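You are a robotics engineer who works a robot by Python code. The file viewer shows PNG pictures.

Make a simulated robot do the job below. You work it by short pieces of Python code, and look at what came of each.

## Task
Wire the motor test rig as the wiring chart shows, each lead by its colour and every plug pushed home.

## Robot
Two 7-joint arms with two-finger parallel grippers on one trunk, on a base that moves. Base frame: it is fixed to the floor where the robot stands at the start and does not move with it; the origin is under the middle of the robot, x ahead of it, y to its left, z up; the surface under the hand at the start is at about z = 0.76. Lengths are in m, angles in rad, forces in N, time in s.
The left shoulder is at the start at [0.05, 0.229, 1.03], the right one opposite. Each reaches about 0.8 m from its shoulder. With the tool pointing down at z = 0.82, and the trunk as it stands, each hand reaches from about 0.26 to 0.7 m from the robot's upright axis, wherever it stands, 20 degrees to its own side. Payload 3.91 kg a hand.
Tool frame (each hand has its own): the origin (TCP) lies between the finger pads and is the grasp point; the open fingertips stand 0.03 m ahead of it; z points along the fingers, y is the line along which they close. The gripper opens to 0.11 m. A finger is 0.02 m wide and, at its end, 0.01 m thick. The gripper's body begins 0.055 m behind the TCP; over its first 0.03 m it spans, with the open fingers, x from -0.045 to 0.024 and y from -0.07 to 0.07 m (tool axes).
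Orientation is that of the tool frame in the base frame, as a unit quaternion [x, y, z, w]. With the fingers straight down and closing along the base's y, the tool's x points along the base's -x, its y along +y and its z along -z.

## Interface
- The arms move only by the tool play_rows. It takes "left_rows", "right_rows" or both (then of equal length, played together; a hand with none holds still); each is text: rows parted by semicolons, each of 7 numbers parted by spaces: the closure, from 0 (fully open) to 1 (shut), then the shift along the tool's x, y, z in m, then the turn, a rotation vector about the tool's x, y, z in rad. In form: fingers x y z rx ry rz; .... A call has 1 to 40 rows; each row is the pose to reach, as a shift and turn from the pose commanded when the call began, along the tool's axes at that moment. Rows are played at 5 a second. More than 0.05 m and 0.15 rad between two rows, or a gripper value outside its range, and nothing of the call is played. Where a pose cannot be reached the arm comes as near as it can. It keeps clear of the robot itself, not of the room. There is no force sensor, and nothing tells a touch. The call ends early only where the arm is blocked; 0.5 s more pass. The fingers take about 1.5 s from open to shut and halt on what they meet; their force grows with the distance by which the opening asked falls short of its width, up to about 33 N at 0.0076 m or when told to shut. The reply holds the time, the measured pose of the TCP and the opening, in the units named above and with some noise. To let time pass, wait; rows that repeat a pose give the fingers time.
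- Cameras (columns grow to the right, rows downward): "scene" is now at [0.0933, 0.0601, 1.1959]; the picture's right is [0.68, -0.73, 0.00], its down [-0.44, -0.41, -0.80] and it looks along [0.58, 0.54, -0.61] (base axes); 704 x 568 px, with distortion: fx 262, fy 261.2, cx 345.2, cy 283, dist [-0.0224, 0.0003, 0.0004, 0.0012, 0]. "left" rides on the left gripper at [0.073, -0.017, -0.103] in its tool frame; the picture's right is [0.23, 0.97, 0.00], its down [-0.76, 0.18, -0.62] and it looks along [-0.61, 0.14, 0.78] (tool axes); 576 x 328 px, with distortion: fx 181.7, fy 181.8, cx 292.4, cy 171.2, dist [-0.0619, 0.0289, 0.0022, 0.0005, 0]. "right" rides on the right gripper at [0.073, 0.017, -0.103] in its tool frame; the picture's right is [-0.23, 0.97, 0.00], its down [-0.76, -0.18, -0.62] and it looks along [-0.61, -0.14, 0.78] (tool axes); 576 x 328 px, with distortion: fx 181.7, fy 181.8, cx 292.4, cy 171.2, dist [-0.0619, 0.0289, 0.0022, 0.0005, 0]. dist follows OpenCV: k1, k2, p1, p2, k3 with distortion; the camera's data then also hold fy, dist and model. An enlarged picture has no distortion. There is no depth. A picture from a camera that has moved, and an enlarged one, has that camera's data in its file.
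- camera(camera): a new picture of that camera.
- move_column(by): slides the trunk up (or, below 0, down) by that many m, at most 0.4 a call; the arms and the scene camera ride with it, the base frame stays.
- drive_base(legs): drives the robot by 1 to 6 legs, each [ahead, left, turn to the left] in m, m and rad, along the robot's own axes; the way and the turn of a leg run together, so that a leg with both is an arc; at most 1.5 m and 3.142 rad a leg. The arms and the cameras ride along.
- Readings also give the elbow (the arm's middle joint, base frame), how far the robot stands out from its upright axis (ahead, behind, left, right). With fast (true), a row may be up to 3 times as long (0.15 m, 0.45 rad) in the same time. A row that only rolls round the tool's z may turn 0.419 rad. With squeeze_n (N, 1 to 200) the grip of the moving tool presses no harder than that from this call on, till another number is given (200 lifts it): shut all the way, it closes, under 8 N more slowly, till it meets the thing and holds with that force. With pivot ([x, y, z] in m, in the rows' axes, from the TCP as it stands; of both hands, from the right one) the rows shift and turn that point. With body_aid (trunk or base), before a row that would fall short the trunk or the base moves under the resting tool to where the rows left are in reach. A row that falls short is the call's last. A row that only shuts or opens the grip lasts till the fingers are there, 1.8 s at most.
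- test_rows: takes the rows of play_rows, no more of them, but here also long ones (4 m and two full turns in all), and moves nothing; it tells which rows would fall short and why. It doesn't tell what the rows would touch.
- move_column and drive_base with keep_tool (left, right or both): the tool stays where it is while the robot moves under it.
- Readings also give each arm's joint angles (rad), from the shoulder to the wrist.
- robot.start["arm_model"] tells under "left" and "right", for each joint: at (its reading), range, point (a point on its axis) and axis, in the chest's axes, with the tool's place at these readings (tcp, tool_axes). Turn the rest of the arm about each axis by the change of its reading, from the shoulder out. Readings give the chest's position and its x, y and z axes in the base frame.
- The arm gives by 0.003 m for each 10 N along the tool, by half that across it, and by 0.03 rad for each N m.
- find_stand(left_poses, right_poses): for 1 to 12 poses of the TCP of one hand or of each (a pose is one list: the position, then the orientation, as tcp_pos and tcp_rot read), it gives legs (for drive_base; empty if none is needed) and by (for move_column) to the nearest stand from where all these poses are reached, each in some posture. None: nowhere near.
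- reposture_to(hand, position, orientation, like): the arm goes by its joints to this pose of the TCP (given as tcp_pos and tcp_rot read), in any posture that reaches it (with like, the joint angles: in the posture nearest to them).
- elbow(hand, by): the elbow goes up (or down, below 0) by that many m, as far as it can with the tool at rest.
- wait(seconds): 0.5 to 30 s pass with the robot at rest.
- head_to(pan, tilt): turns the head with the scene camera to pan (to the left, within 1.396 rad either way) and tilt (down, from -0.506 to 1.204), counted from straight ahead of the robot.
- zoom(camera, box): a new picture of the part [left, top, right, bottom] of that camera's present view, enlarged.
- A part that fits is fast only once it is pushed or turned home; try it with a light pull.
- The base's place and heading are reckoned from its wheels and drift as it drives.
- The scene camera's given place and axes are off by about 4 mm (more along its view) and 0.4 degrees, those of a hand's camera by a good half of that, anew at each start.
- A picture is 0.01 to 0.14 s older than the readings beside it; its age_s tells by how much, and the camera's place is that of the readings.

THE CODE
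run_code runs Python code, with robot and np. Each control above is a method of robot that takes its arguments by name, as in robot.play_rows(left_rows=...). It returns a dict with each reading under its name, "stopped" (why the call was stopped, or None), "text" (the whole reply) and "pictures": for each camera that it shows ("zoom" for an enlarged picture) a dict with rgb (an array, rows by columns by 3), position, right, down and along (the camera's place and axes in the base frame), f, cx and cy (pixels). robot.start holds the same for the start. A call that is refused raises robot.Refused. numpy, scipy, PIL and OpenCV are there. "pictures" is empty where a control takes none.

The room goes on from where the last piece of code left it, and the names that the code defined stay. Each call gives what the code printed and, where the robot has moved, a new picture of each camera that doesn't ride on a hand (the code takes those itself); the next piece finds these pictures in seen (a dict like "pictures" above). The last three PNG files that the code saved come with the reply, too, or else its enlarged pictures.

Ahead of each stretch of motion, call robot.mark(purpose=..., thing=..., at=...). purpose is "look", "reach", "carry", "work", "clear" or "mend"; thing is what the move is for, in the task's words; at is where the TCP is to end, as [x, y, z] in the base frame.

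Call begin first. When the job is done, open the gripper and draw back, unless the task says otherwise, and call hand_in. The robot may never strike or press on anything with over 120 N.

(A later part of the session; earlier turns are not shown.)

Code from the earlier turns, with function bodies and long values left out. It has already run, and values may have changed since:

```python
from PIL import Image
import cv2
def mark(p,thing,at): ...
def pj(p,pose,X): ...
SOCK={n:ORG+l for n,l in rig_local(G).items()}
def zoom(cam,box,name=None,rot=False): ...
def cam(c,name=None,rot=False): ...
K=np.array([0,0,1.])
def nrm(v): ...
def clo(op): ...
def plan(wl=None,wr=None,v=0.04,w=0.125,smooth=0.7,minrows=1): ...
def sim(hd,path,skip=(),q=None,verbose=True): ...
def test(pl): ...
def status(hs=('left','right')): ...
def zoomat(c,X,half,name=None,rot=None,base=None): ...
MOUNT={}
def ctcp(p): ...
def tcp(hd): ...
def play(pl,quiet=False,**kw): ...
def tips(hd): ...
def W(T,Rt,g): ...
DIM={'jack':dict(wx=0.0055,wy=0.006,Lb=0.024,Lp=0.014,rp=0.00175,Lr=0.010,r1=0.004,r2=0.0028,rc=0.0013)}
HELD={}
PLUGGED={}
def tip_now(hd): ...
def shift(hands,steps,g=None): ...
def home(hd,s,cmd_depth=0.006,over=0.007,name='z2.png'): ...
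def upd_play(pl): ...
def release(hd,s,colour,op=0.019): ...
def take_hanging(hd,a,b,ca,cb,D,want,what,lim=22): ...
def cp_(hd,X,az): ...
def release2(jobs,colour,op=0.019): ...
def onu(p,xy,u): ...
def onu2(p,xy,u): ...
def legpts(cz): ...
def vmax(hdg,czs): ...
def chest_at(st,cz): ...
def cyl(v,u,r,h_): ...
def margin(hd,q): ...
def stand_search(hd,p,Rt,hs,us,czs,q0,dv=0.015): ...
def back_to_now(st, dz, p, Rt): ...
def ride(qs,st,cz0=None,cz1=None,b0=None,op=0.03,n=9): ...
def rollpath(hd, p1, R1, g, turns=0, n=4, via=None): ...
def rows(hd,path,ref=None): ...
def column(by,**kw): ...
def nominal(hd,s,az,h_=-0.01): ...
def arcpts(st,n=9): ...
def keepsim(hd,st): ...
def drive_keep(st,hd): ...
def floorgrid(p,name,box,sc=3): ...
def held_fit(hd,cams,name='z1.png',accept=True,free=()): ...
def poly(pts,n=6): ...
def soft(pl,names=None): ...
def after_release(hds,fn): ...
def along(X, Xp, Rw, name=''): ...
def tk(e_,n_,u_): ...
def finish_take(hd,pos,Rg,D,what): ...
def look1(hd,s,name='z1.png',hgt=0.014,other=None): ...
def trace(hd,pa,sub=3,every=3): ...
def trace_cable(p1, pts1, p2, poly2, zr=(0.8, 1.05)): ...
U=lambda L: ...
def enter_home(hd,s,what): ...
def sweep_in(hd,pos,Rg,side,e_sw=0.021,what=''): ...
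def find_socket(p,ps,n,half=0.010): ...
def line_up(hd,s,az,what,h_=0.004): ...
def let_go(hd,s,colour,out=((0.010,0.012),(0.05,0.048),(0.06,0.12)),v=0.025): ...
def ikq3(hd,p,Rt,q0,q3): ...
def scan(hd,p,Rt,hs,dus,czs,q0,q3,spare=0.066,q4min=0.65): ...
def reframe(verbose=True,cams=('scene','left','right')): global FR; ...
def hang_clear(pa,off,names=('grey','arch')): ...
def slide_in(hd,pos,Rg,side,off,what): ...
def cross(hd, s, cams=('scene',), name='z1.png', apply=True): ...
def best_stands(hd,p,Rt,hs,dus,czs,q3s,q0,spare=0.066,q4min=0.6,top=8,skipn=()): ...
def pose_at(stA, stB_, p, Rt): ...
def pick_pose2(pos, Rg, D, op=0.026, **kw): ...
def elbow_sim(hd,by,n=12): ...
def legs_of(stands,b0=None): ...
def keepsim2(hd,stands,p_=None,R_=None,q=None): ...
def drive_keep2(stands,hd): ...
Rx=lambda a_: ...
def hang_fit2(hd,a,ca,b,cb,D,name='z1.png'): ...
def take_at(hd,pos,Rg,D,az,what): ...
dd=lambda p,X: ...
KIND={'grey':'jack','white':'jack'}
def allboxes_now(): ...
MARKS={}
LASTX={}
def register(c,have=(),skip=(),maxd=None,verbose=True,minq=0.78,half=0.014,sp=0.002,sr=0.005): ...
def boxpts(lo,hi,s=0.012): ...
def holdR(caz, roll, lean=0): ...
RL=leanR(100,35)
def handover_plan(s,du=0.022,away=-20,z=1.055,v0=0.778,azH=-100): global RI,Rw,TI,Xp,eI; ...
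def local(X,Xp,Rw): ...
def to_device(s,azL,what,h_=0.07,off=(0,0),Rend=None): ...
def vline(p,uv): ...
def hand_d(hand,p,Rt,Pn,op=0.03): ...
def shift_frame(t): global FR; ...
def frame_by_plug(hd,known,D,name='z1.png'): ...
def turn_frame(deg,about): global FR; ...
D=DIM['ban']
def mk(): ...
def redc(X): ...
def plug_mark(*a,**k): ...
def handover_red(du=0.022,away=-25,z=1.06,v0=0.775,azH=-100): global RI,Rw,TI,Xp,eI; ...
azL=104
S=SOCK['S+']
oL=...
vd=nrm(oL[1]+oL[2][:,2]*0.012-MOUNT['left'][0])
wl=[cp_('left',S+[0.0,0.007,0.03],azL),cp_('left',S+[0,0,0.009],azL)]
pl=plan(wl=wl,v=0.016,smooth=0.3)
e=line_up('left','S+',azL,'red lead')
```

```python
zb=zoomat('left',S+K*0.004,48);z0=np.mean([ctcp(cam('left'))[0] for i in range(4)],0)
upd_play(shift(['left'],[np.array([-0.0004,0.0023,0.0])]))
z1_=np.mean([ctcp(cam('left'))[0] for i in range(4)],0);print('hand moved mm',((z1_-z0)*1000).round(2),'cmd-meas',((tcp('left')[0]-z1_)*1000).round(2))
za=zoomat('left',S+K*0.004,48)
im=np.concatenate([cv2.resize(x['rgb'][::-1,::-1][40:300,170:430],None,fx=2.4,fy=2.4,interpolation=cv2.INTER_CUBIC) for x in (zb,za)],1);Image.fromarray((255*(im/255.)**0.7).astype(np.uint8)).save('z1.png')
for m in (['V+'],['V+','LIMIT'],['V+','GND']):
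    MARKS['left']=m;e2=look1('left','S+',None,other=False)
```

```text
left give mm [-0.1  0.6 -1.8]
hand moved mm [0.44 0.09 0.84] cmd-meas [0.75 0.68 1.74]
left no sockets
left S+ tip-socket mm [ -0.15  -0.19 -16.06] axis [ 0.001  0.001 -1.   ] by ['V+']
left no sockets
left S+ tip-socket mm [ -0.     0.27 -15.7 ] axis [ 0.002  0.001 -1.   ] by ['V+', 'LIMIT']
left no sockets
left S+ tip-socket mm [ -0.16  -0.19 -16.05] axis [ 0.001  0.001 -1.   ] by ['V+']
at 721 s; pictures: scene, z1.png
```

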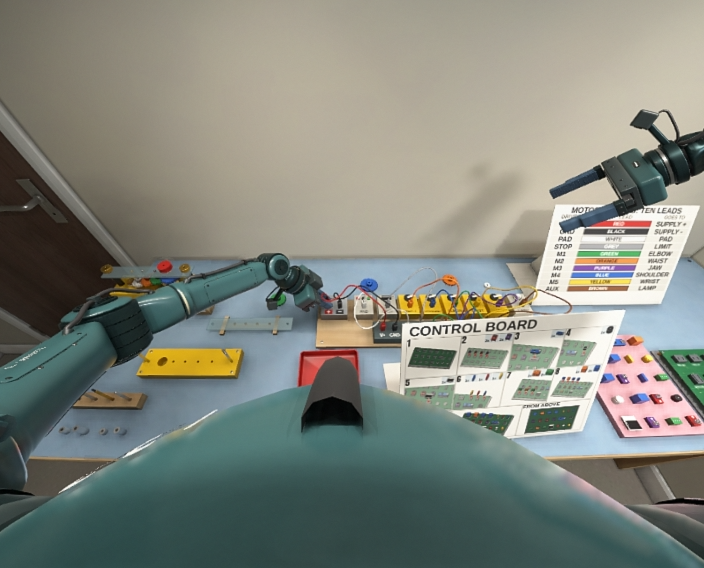

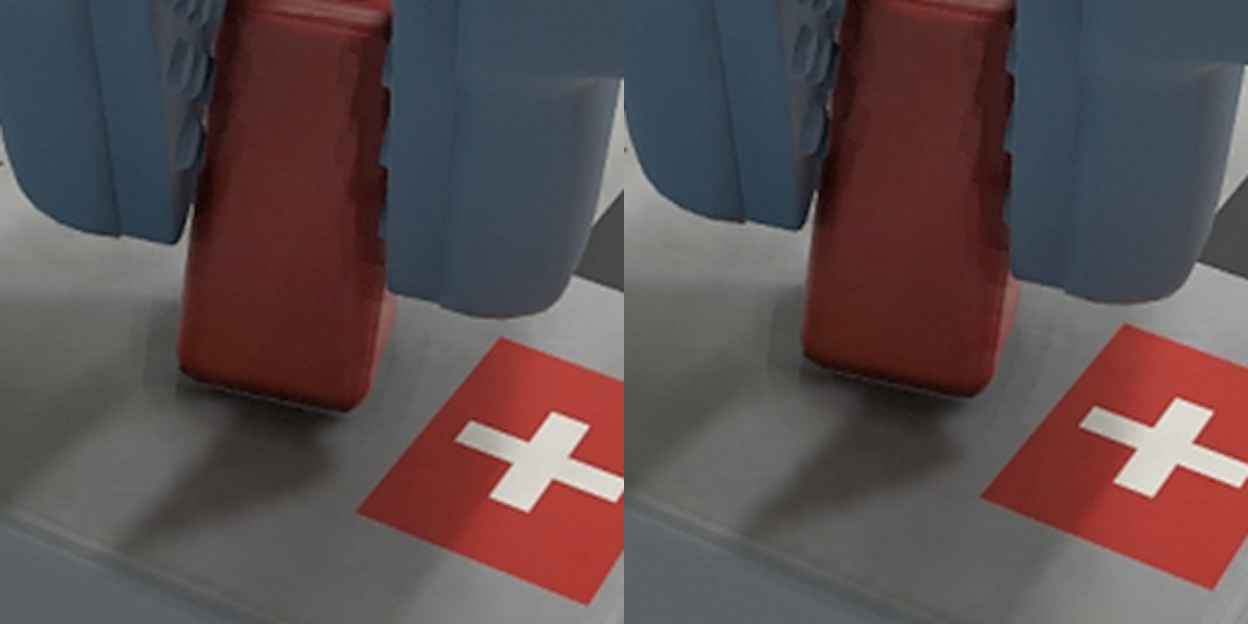

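```python
def mk():
    T0=tips('left');R0=tcp('left')[1];e_=nrm(-R0[:,2]*[1,1,0])
    return plan(wl=[W(T0+e_*0.012+K*0.011,R0,clo(0.019)),W(T0+e_*0.06+K*0.045,R0,clo(0.019)),W([0.755,0.26,0.94],RL,clo(0.045)),W([0.73,0.33,1.01],RL,0.0)],v=0.03)
pl=after_release(['left'],mk);sim('left',pl['left']);test(pl)
mark('clear','red lead plug in SUPPLY +',pl['left'][-1][0]);release('left','S+','red');HELD.pop('left');play(pl);status()
print(PLUGGED)
c1=zoomat('scene',[0.76,0.03,0.84],60,'z1.png');c2=zoomat('scene',[0.78,-0.25,0.84],65,'z2.png');r1=zoomat('right',[0.745,-0.15,0.82],150,'z3.png')
```

```text
left 13 rows; ikerr 0.0000 q end [ 1.09  1.09 -1.19  1.64  1.85 -1.16 -0.99] elbow [0.439 0.587 1.205] [((0.017, 0), ('devices', 'finger')), ((0.077, 0), ('knobs', 'finger')), ((0.091, 0), ('devices', 'body')), ((0.098, 2), ('post1', 'cam'))]
test: every row is in reach
left end err mm [-0.6 -0.  -0.4] cam [-0.8 -1.1 -0.6] deg [ 0.2  -0.11  0.  ]
left tips [0.73 0.33 1.01] open 0.1093 q [ 1.08  1.09 -1.18  1.64  1.84 -1.16 -0.99] elbow [0.436 0.585 1.205] [(0.169, 'post1', 'finger'), (0.177, 'sample', 'finger')]
right tips [ 0.78 -0.32  1.13] open 0.1099 q [ 1.25  1.07 -0.94  1.02 -1.14  1.58 -1.28] elbow [ 0.44  -0.4    1.234] [(0.149, 'chart', 'finger'), (0.155, 'chart', 'body')]
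t 725.1 chest [0.2367 0.0934 1.2751]
{'STOP': 'grey', 'LIMIT': 'grey', 'M1': 'green', 'ELBOW': 'green', 'WAIST': 'orange', 'M2': 'orange', 'M3': 'purple', 'JAW': 'purple', 'SHOULDER': 'blue', 'M4': 'blue', 'M5': 'yellow', 'WRIST': 'yellow', 'AUX': 'brown', 'LAMP': 'brown', 'dPAD': 'white', 'PAD': 'white', 'GND': 'black', 'S-': 'black', 'V+': 'red', 'S+': 'red'}
at 725 s; pictures: scene, z1.png, z2.png, z3.png
```

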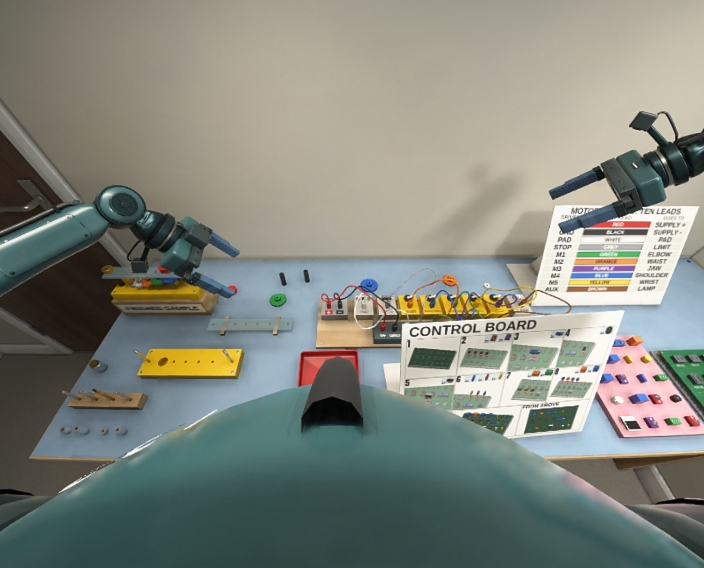

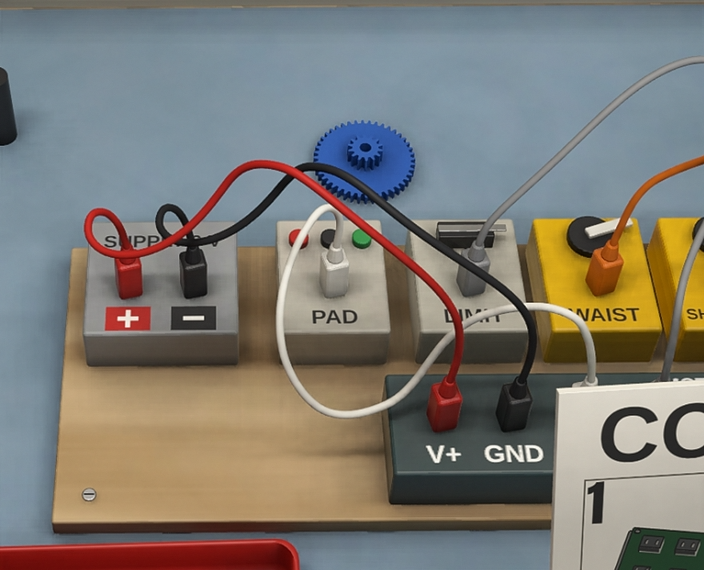

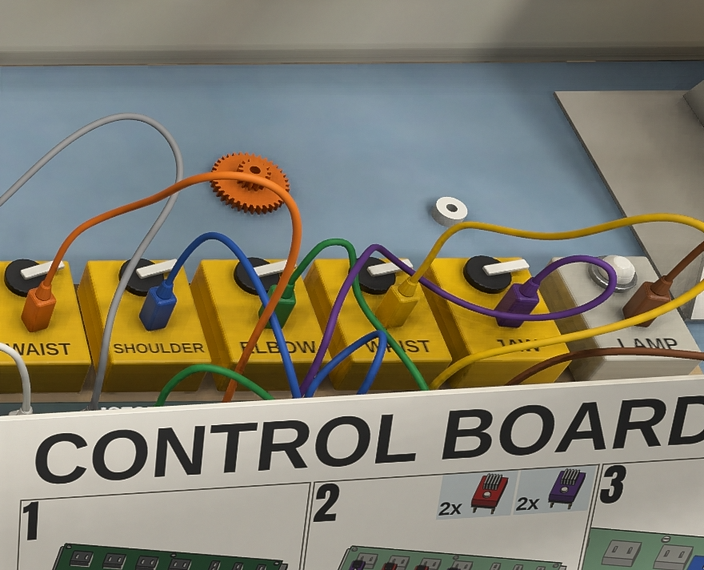

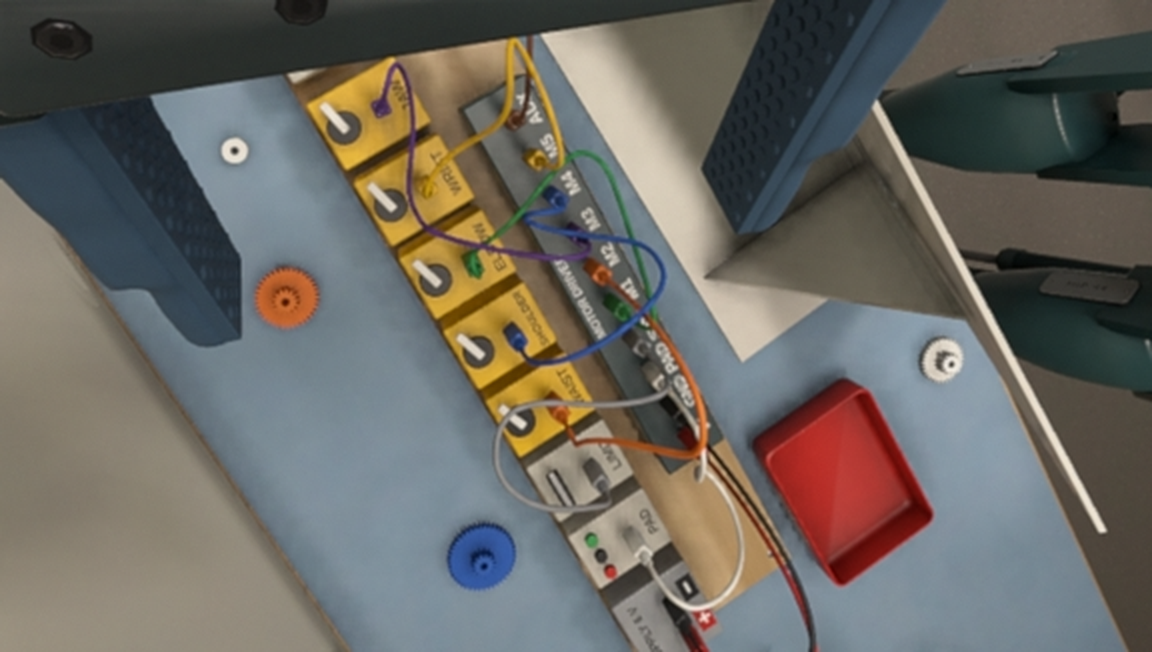

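```python
def crop(c_,n,hf=0.024,size=200):
    X=SOCK[n]+K*0.012;p=zoomat(c_,X,58 if c_=='scene' else 48);p['pose']=PS[c_];ps=PS[c_];cc=pj(p,ps,X);h_=p['f']*hf/np.linalg.norm(X-ps[0])
    up=pj(p,ps,X+K*0.01)-cc;an=np.arctan2(up[0],-up[1]);sg=size/(2*h_);Rm=sg*np.array([[np.cos(an),np.sin(an)],[-np.sin(an),np.cos(an)]]);M=np.c_[Rm,size/2-Rm@cc]
    im=cv2.warpAffine(p['rgb'],M,(size,size),flags=cv2.INTER_CUBIC);im=(255*(im/255.)**0.75).astype(np.uint8)
    Dn=DIM[KIND[PLUGGED[n]]] if PLUGGED[n] in KIND else D
    for X_ in (SOCK[n],SOCK[n]+K*Dn['Lb'],SOCK[n]+K*(Dn['Lb']+Dn['Lr'])):
        q=M@np.r_[pj(p,ps,X_),1];cv2.circle(im,(int(q[0]),int(q[1])),2,(0,255,255),-1)
    cv2.putText(im,n,(3,14),0,0.5,(255,0,255),1);return im
PS={};MARKS['scene']=['S-','GND','LIMIT','WAIST','SHOULDER'];MARKS['right']=['LIMIT','SHOULDER','PAD','JAW','M5'];MARKS['left']=['S+','V+','LIMIT']
for c_ in ('scene','right','left'):
    LASTX.pop(c_,None);PS[c_]=register(c_)[0]
dev=['S+','S-','PAD','LIMIT','WAIST','SHOULDER','ELBOW','WRIST','JAW','LAMP'];drv=['V+','GND','dPAD','STOP','M1','M2','M3','M4','M5','AUX']
g=lambda ims:np.concatenate([np.concatenate(ims[:5],1),np.concatenate(ims[5:],1)],0)
Image.fromarray(g([crop('scene',n,size=260) for n in dev])).save('z1.png');Image.fromarray(g([crop('right',n,size=260) for n in drv])).save('z2.png')
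cw=zoom('scene',[535,195,704,315],'z3.png')
```

```text
scene no sockets
scene reg shift mm [ 0.3 -0.  -0.5] deg [ 0.01 -0.   -0.01] S-(0.85,0.2px) GND(0.78,0.1px) LIMIT(0.79,0.5px) WAIST(0.85,0.3px) SHOULDER(0.84,0.2px)
right no sockets
right reg shift mm [ 0.1 -1.2 -0.4] deg [-0.12 -0.03 -0.03] LIMIT(0.92,0.2px) SHOULDER(0.86,0.4px) PAD(0.63,0.4px) JAW(0.86,0.2px) M5(0.80,0.1px)
left no sockets
left reg shift mm [-0.1  1.5  0. ] deg [ 0.   -0.15  0.14] S+(0.87,0.1px) V+(0.58,0.3px) LIMIT(0.65,0.4px)
at 725 s; pictures: z1.png, z2.png, z3.png
```

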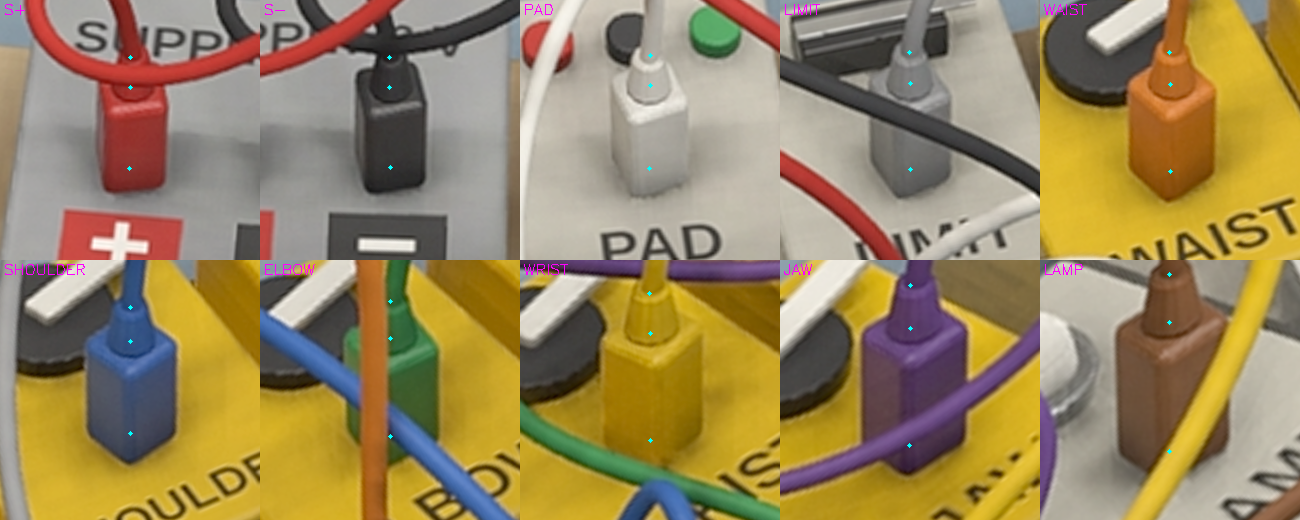

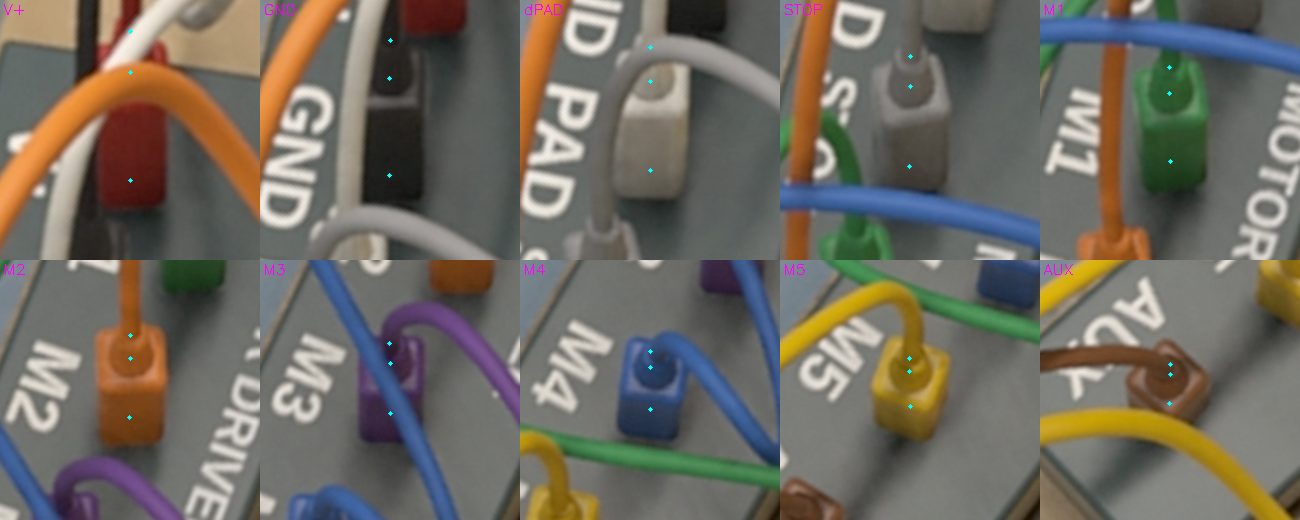

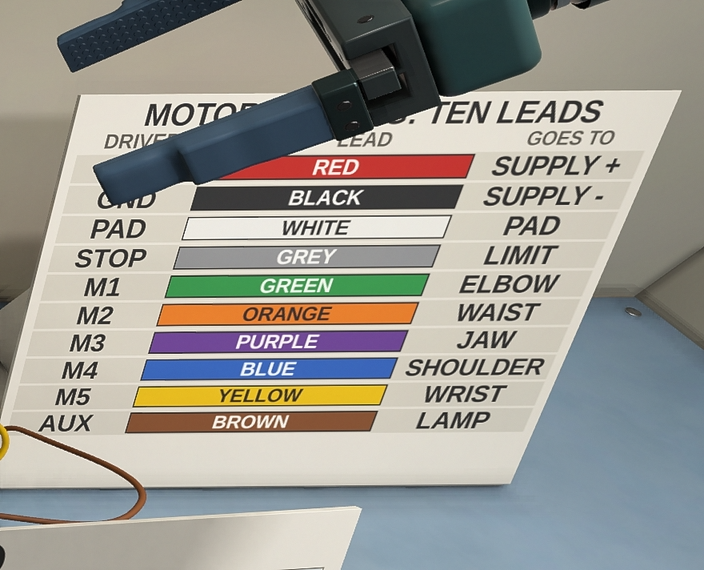

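```python
p0=robot.start['pictures']['scene'];Image.fromarray(cv2.resize(p0['rgb'],None,fx=2,fy=2,interpolation=cv2.INTER_CUBIC)).save('z1.png')
g1=zoom('scene',[20,240,400,470],'z2.png');g2=zoom('scene',[380,240,704,470],'z3.png')
```

```text
at 725 s; pictures: z1.png, z2.png, z3.png
```

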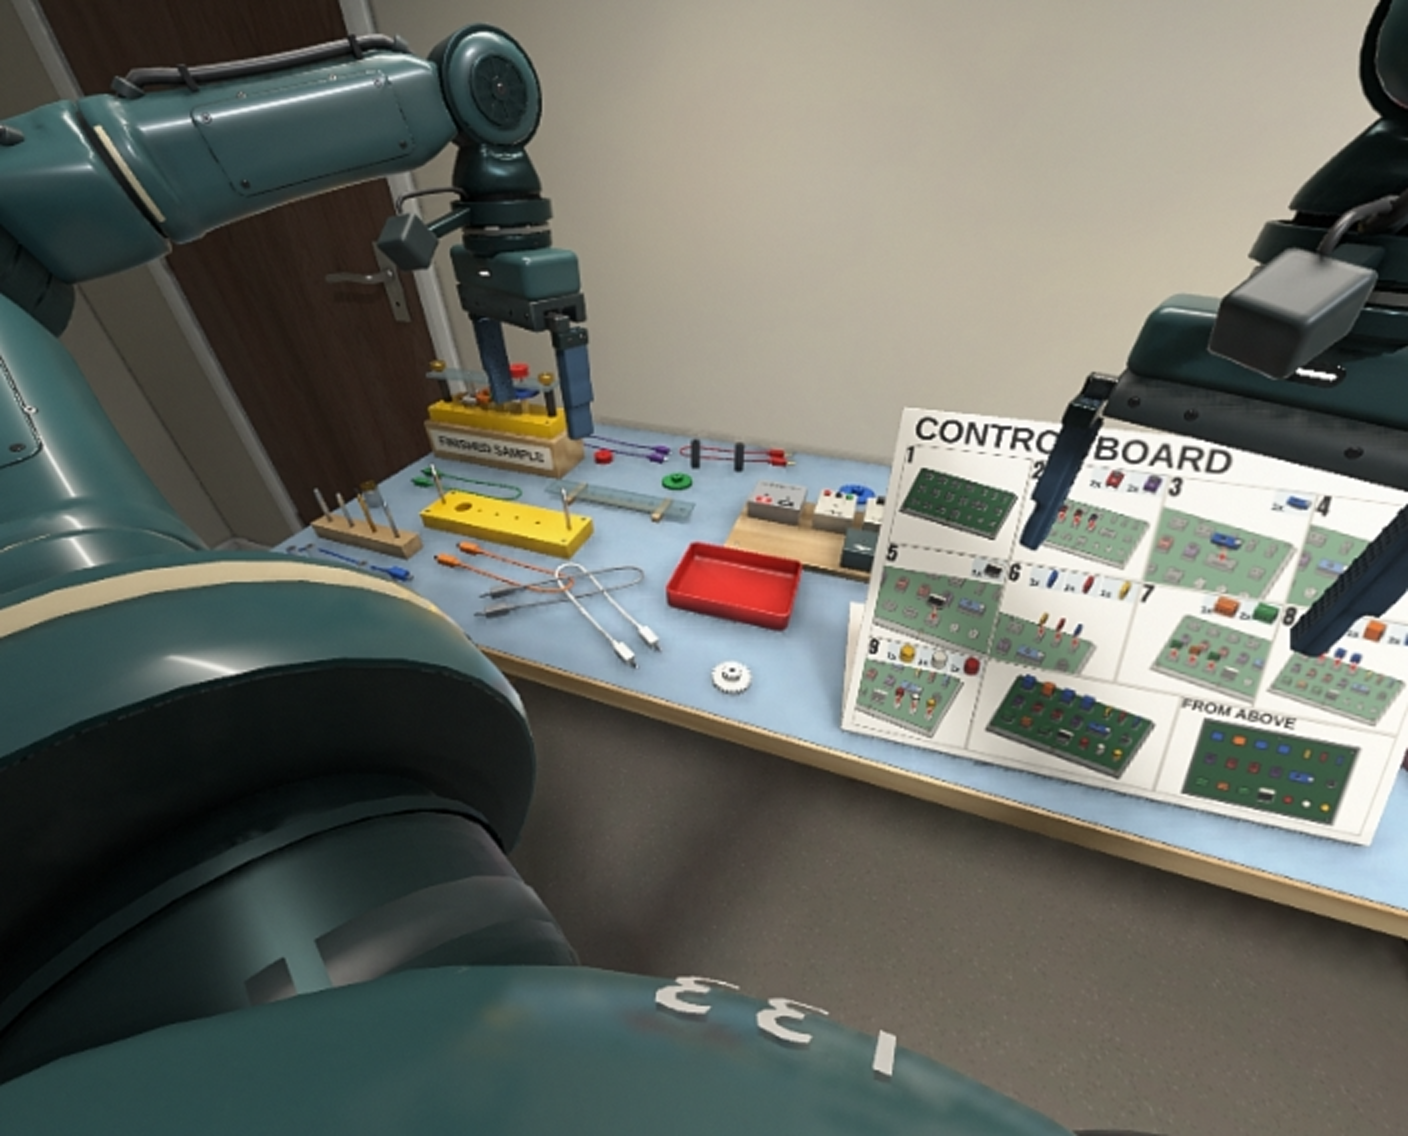

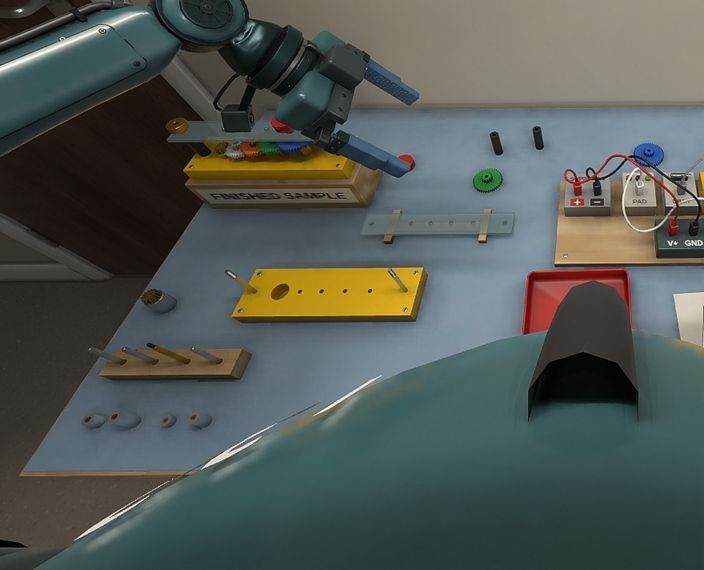

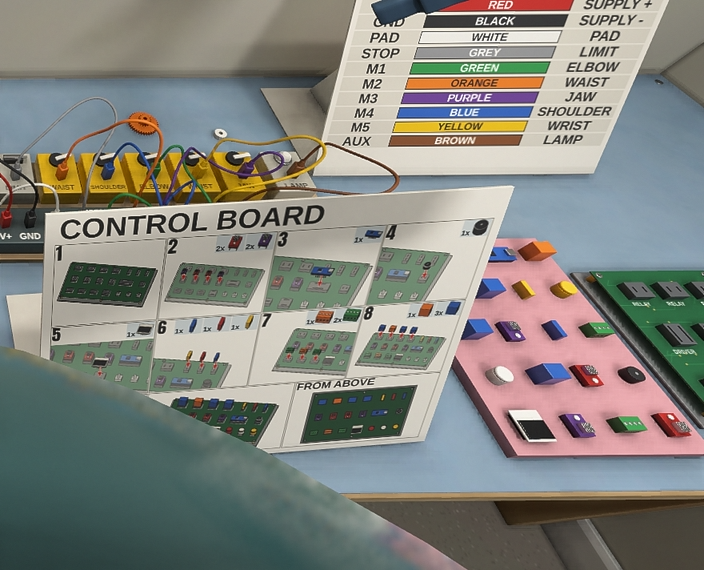

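Request:
hand_in()

```text
Handed in.
```

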